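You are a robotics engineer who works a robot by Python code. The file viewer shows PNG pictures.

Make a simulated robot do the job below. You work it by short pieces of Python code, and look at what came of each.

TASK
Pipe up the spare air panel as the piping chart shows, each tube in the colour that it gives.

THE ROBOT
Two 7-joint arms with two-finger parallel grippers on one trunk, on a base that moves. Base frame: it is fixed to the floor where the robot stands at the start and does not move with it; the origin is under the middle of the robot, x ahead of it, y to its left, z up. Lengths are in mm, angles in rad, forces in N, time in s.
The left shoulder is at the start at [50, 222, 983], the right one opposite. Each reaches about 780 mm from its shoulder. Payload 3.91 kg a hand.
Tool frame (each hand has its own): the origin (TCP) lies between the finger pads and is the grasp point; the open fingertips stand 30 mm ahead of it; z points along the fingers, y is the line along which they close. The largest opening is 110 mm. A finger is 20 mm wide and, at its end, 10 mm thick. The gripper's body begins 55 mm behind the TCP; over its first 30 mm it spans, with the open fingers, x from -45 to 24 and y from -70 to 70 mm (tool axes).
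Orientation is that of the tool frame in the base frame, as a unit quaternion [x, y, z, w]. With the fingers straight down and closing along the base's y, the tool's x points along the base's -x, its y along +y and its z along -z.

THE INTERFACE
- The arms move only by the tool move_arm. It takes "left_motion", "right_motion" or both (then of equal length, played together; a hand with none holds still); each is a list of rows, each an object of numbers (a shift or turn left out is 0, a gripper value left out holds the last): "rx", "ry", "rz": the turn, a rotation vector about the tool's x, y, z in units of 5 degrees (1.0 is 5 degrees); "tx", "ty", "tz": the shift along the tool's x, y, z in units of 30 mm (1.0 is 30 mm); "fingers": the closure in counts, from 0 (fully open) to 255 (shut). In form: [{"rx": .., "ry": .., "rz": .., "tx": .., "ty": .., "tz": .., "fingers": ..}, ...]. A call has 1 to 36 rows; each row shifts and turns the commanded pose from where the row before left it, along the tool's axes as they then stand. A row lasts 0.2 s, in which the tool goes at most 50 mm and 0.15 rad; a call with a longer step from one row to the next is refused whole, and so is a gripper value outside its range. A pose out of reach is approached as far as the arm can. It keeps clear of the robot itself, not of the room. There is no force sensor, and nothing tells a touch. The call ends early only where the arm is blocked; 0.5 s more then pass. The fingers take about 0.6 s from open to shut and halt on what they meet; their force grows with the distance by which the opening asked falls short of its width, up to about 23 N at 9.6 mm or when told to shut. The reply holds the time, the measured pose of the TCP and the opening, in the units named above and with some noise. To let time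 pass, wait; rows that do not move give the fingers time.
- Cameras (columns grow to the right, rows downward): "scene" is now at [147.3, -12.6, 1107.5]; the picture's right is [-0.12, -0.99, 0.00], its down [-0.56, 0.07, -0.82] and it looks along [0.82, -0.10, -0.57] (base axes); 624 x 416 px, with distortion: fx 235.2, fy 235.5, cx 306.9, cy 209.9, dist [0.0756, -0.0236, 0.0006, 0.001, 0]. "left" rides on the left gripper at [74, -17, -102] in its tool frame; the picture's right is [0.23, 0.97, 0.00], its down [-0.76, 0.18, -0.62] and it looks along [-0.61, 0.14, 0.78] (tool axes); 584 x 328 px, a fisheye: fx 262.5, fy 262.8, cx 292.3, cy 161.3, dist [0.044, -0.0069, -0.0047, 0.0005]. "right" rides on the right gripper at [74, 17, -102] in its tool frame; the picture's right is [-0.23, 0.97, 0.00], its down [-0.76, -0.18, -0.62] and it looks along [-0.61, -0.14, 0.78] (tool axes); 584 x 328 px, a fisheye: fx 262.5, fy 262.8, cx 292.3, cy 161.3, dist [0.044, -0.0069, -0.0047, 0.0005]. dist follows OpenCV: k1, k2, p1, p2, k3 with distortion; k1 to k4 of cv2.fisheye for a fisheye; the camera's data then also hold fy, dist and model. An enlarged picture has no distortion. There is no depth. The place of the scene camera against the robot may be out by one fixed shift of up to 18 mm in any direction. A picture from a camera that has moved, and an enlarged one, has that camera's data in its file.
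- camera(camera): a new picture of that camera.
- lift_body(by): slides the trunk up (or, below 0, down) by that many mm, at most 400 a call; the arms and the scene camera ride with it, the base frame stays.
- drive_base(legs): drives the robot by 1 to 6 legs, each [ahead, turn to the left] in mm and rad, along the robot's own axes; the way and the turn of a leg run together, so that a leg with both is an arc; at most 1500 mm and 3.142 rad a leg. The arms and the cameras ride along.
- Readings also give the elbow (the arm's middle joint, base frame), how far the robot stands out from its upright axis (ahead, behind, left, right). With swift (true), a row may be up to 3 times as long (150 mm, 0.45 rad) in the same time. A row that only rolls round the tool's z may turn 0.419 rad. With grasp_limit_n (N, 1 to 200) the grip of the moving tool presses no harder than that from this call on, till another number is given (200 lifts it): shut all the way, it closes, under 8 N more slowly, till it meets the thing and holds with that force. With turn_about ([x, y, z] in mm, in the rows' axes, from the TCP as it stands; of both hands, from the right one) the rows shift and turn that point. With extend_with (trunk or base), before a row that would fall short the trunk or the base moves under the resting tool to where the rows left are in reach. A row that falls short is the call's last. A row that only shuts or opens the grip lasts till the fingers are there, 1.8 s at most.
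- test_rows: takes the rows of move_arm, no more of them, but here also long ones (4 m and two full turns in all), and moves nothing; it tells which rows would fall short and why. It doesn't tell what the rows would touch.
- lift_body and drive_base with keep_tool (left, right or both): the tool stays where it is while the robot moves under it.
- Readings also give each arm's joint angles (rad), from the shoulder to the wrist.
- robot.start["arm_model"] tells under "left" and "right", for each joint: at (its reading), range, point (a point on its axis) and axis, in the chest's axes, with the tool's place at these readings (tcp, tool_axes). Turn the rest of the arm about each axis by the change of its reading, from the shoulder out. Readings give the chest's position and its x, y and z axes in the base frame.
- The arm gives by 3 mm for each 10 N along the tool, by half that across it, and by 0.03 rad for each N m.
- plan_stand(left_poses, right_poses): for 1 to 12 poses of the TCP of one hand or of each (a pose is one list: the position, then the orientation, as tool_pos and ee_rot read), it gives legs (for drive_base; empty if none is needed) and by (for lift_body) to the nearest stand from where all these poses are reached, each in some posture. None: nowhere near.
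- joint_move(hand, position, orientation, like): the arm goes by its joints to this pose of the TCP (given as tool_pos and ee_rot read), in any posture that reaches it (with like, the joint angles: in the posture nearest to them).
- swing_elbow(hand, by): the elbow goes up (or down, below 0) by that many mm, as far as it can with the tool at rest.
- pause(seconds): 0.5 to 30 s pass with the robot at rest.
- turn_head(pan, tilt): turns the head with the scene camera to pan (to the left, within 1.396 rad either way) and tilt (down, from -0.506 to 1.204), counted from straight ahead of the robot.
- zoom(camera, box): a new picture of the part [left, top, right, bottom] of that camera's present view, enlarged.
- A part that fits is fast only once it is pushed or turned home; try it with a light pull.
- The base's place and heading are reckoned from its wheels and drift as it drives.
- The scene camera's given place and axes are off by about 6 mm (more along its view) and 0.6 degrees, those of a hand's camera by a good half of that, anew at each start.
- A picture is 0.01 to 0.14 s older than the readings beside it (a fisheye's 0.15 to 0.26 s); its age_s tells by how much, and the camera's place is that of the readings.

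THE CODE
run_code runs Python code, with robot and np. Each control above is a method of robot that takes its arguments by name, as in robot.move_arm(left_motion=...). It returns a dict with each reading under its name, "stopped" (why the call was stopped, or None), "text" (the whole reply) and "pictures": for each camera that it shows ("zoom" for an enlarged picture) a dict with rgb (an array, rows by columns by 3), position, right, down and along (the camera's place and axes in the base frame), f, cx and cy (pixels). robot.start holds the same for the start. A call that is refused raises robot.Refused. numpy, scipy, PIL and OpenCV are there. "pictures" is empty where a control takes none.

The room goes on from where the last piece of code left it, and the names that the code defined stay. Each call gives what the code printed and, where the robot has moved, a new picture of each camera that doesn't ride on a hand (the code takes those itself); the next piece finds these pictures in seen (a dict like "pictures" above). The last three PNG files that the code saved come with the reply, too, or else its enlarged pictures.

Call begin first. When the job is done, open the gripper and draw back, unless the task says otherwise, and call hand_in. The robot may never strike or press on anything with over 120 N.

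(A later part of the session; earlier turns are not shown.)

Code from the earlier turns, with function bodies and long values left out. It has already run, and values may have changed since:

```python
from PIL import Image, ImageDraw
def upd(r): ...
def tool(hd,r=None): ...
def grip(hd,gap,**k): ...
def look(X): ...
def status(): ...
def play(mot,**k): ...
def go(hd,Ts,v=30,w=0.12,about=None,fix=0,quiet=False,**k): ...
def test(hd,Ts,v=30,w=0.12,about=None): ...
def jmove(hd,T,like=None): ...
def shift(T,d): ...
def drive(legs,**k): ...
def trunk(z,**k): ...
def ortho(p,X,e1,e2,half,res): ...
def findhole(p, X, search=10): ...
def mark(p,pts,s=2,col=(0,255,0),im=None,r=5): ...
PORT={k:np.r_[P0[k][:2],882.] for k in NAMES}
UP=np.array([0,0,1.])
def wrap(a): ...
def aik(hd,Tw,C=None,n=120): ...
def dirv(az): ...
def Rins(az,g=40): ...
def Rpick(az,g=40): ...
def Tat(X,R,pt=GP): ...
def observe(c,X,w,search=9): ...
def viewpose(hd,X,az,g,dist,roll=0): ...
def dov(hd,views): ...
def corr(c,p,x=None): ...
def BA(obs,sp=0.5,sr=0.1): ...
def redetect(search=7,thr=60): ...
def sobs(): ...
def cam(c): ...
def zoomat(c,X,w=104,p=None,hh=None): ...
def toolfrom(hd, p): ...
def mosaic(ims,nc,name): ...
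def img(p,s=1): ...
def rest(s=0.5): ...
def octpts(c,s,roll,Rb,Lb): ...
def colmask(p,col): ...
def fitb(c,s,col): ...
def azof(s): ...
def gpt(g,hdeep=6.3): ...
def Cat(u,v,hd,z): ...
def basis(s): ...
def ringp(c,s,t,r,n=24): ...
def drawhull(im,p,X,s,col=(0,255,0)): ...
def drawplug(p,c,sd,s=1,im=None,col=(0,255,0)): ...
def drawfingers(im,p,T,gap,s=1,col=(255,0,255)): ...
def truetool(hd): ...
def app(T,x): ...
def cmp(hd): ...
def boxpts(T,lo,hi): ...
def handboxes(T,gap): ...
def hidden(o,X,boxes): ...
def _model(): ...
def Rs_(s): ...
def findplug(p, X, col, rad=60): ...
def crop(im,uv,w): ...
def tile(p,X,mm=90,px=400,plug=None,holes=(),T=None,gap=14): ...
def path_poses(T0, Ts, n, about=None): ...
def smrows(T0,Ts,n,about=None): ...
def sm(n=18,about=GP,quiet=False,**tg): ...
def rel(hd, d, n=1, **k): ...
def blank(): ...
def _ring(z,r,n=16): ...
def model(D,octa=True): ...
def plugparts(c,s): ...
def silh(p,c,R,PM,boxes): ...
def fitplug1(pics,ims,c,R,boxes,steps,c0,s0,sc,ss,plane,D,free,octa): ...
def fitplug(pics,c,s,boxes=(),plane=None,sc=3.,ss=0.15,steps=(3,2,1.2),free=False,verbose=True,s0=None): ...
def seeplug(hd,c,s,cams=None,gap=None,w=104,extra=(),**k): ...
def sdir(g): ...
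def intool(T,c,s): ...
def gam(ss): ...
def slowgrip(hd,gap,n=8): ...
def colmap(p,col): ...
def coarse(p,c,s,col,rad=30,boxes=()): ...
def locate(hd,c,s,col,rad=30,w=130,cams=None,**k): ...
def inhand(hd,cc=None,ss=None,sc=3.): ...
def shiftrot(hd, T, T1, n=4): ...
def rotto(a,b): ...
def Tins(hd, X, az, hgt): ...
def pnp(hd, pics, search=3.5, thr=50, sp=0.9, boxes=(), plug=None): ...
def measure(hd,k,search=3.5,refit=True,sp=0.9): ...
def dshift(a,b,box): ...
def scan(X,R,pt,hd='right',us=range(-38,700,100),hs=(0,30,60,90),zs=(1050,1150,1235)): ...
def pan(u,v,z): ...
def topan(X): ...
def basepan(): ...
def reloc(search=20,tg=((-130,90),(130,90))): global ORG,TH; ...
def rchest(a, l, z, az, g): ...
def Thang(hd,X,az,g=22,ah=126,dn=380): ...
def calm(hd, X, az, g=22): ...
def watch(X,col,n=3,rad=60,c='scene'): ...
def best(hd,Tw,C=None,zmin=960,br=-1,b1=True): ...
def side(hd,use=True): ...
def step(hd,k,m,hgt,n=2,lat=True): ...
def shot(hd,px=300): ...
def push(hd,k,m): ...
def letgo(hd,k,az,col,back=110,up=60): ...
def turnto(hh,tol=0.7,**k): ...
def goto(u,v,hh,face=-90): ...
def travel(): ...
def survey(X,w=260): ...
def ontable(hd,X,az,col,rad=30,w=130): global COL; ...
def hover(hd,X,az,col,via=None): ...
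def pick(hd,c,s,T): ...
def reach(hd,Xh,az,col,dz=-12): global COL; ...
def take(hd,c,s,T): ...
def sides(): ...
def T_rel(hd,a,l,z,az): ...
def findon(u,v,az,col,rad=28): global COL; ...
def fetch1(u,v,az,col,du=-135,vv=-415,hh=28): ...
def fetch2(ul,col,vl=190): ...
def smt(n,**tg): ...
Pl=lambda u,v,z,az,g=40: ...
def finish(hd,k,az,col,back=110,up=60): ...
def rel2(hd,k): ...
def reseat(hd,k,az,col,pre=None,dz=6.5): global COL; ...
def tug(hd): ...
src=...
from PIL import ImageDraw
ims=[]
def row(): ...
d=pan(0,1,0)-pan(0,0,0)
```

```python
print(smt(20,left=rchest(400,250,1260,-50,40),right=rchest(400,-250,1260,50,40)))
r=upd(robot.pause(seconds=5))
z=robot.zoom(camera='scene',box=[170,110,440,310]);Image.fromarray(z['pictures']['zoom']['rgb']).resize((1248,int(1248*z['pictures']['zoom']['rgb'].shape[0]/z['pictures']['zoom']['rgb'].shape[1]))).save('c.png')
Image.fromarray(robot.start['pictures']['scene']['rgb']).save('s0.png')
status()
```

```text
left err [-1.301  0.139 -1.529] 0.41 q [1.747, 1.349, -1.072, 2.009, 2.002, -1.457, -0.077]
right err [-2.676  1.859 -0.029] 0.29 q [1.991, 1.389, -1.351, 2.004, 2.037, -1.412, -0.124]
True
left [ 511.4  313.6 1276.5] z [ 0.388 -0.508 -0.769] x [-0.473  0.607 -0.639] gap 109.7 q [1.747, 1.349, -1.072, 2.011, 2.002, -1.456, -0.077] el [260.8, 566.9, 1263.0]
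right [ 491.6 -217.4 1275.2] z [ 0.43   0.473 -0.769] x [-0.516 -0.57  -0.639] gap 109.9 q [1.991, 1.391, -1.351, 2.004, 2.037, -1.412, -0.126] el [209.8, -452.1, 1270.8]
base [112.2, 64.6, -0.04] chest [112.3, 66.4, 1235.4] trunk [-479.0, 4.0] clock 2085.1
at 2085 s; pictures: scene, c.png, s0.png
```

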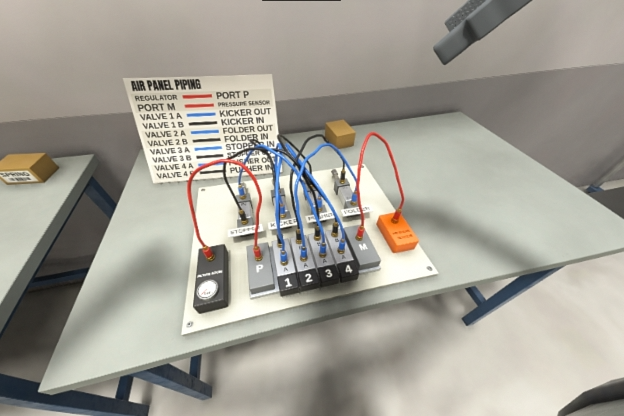

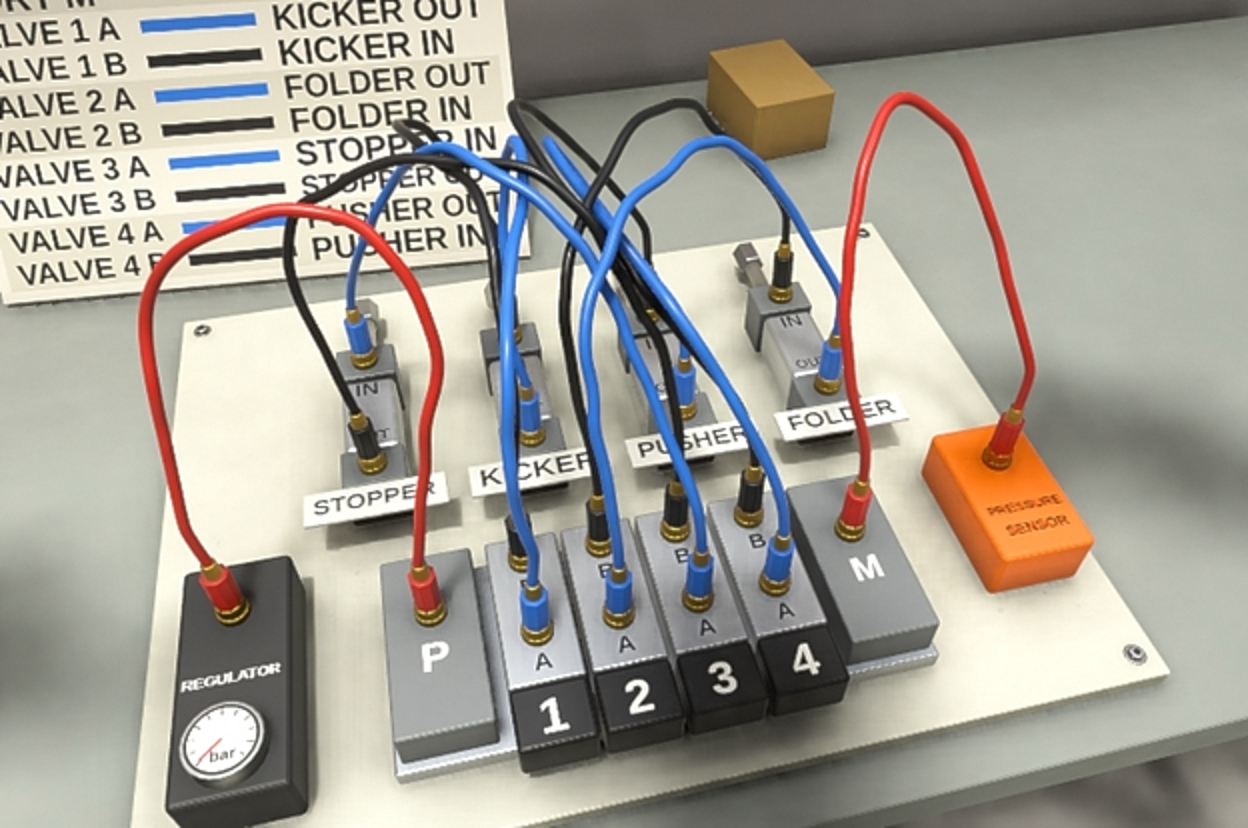

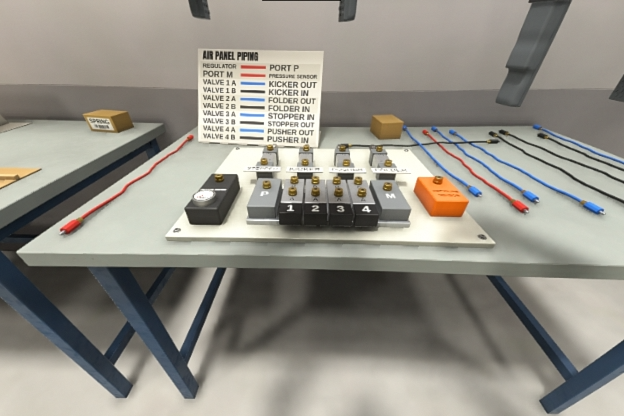

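```python
a=Image.fromarray(robot.start['pictures']['scene']['rgb']).crop((300,120,420,185)).resize((960,520),Image.LANCZOS);a.save('s0.png')
ims=[]
for k in ('PI','KI','FI','SI'):
    zs=zoomat('scene',PORT[k]+UP*5,104);t=tile(zs,PORT[k]+UP*8,50,300);ImageDraw.Draw(t).text((5,5),k,fill=(0,255,0));ims.append(t)
mosaic(ims,4,'m.png')
print([l for l in src.split('\n') if "'PI'" in l][:10])
```

```text
[]
at 2085 s; pictures: s0.png, m.png
```

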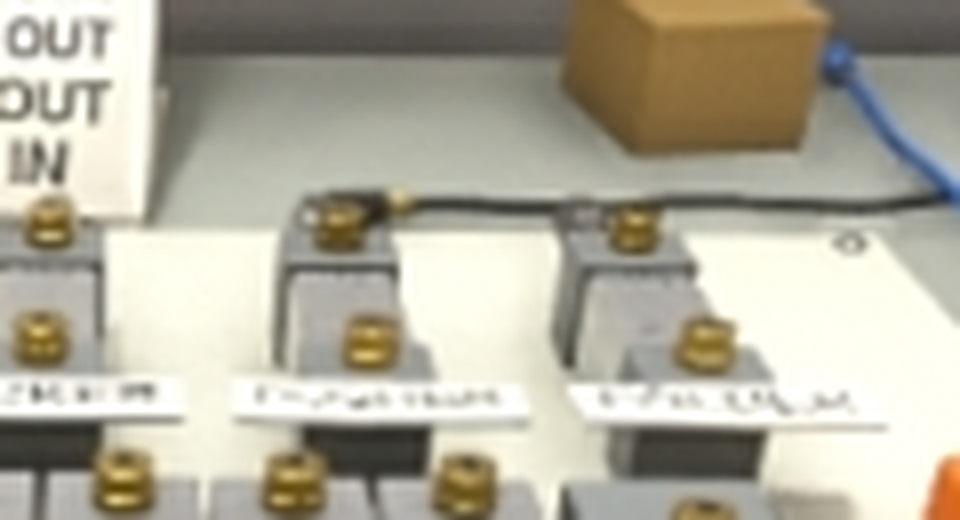

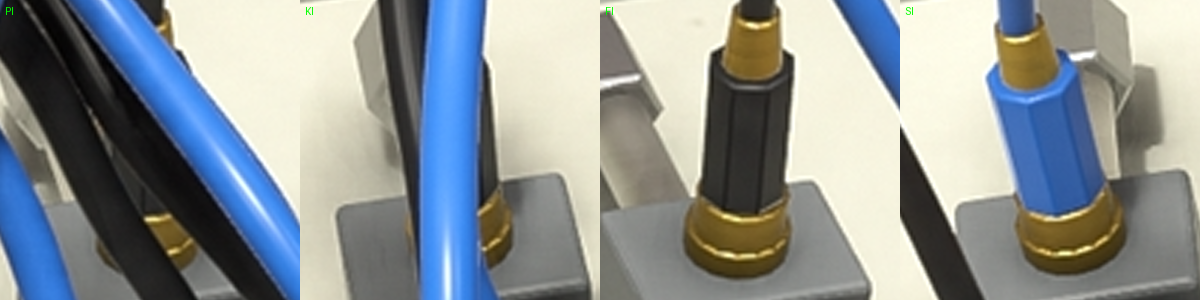

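Request:
hand_in()

```text
Handed in.
```

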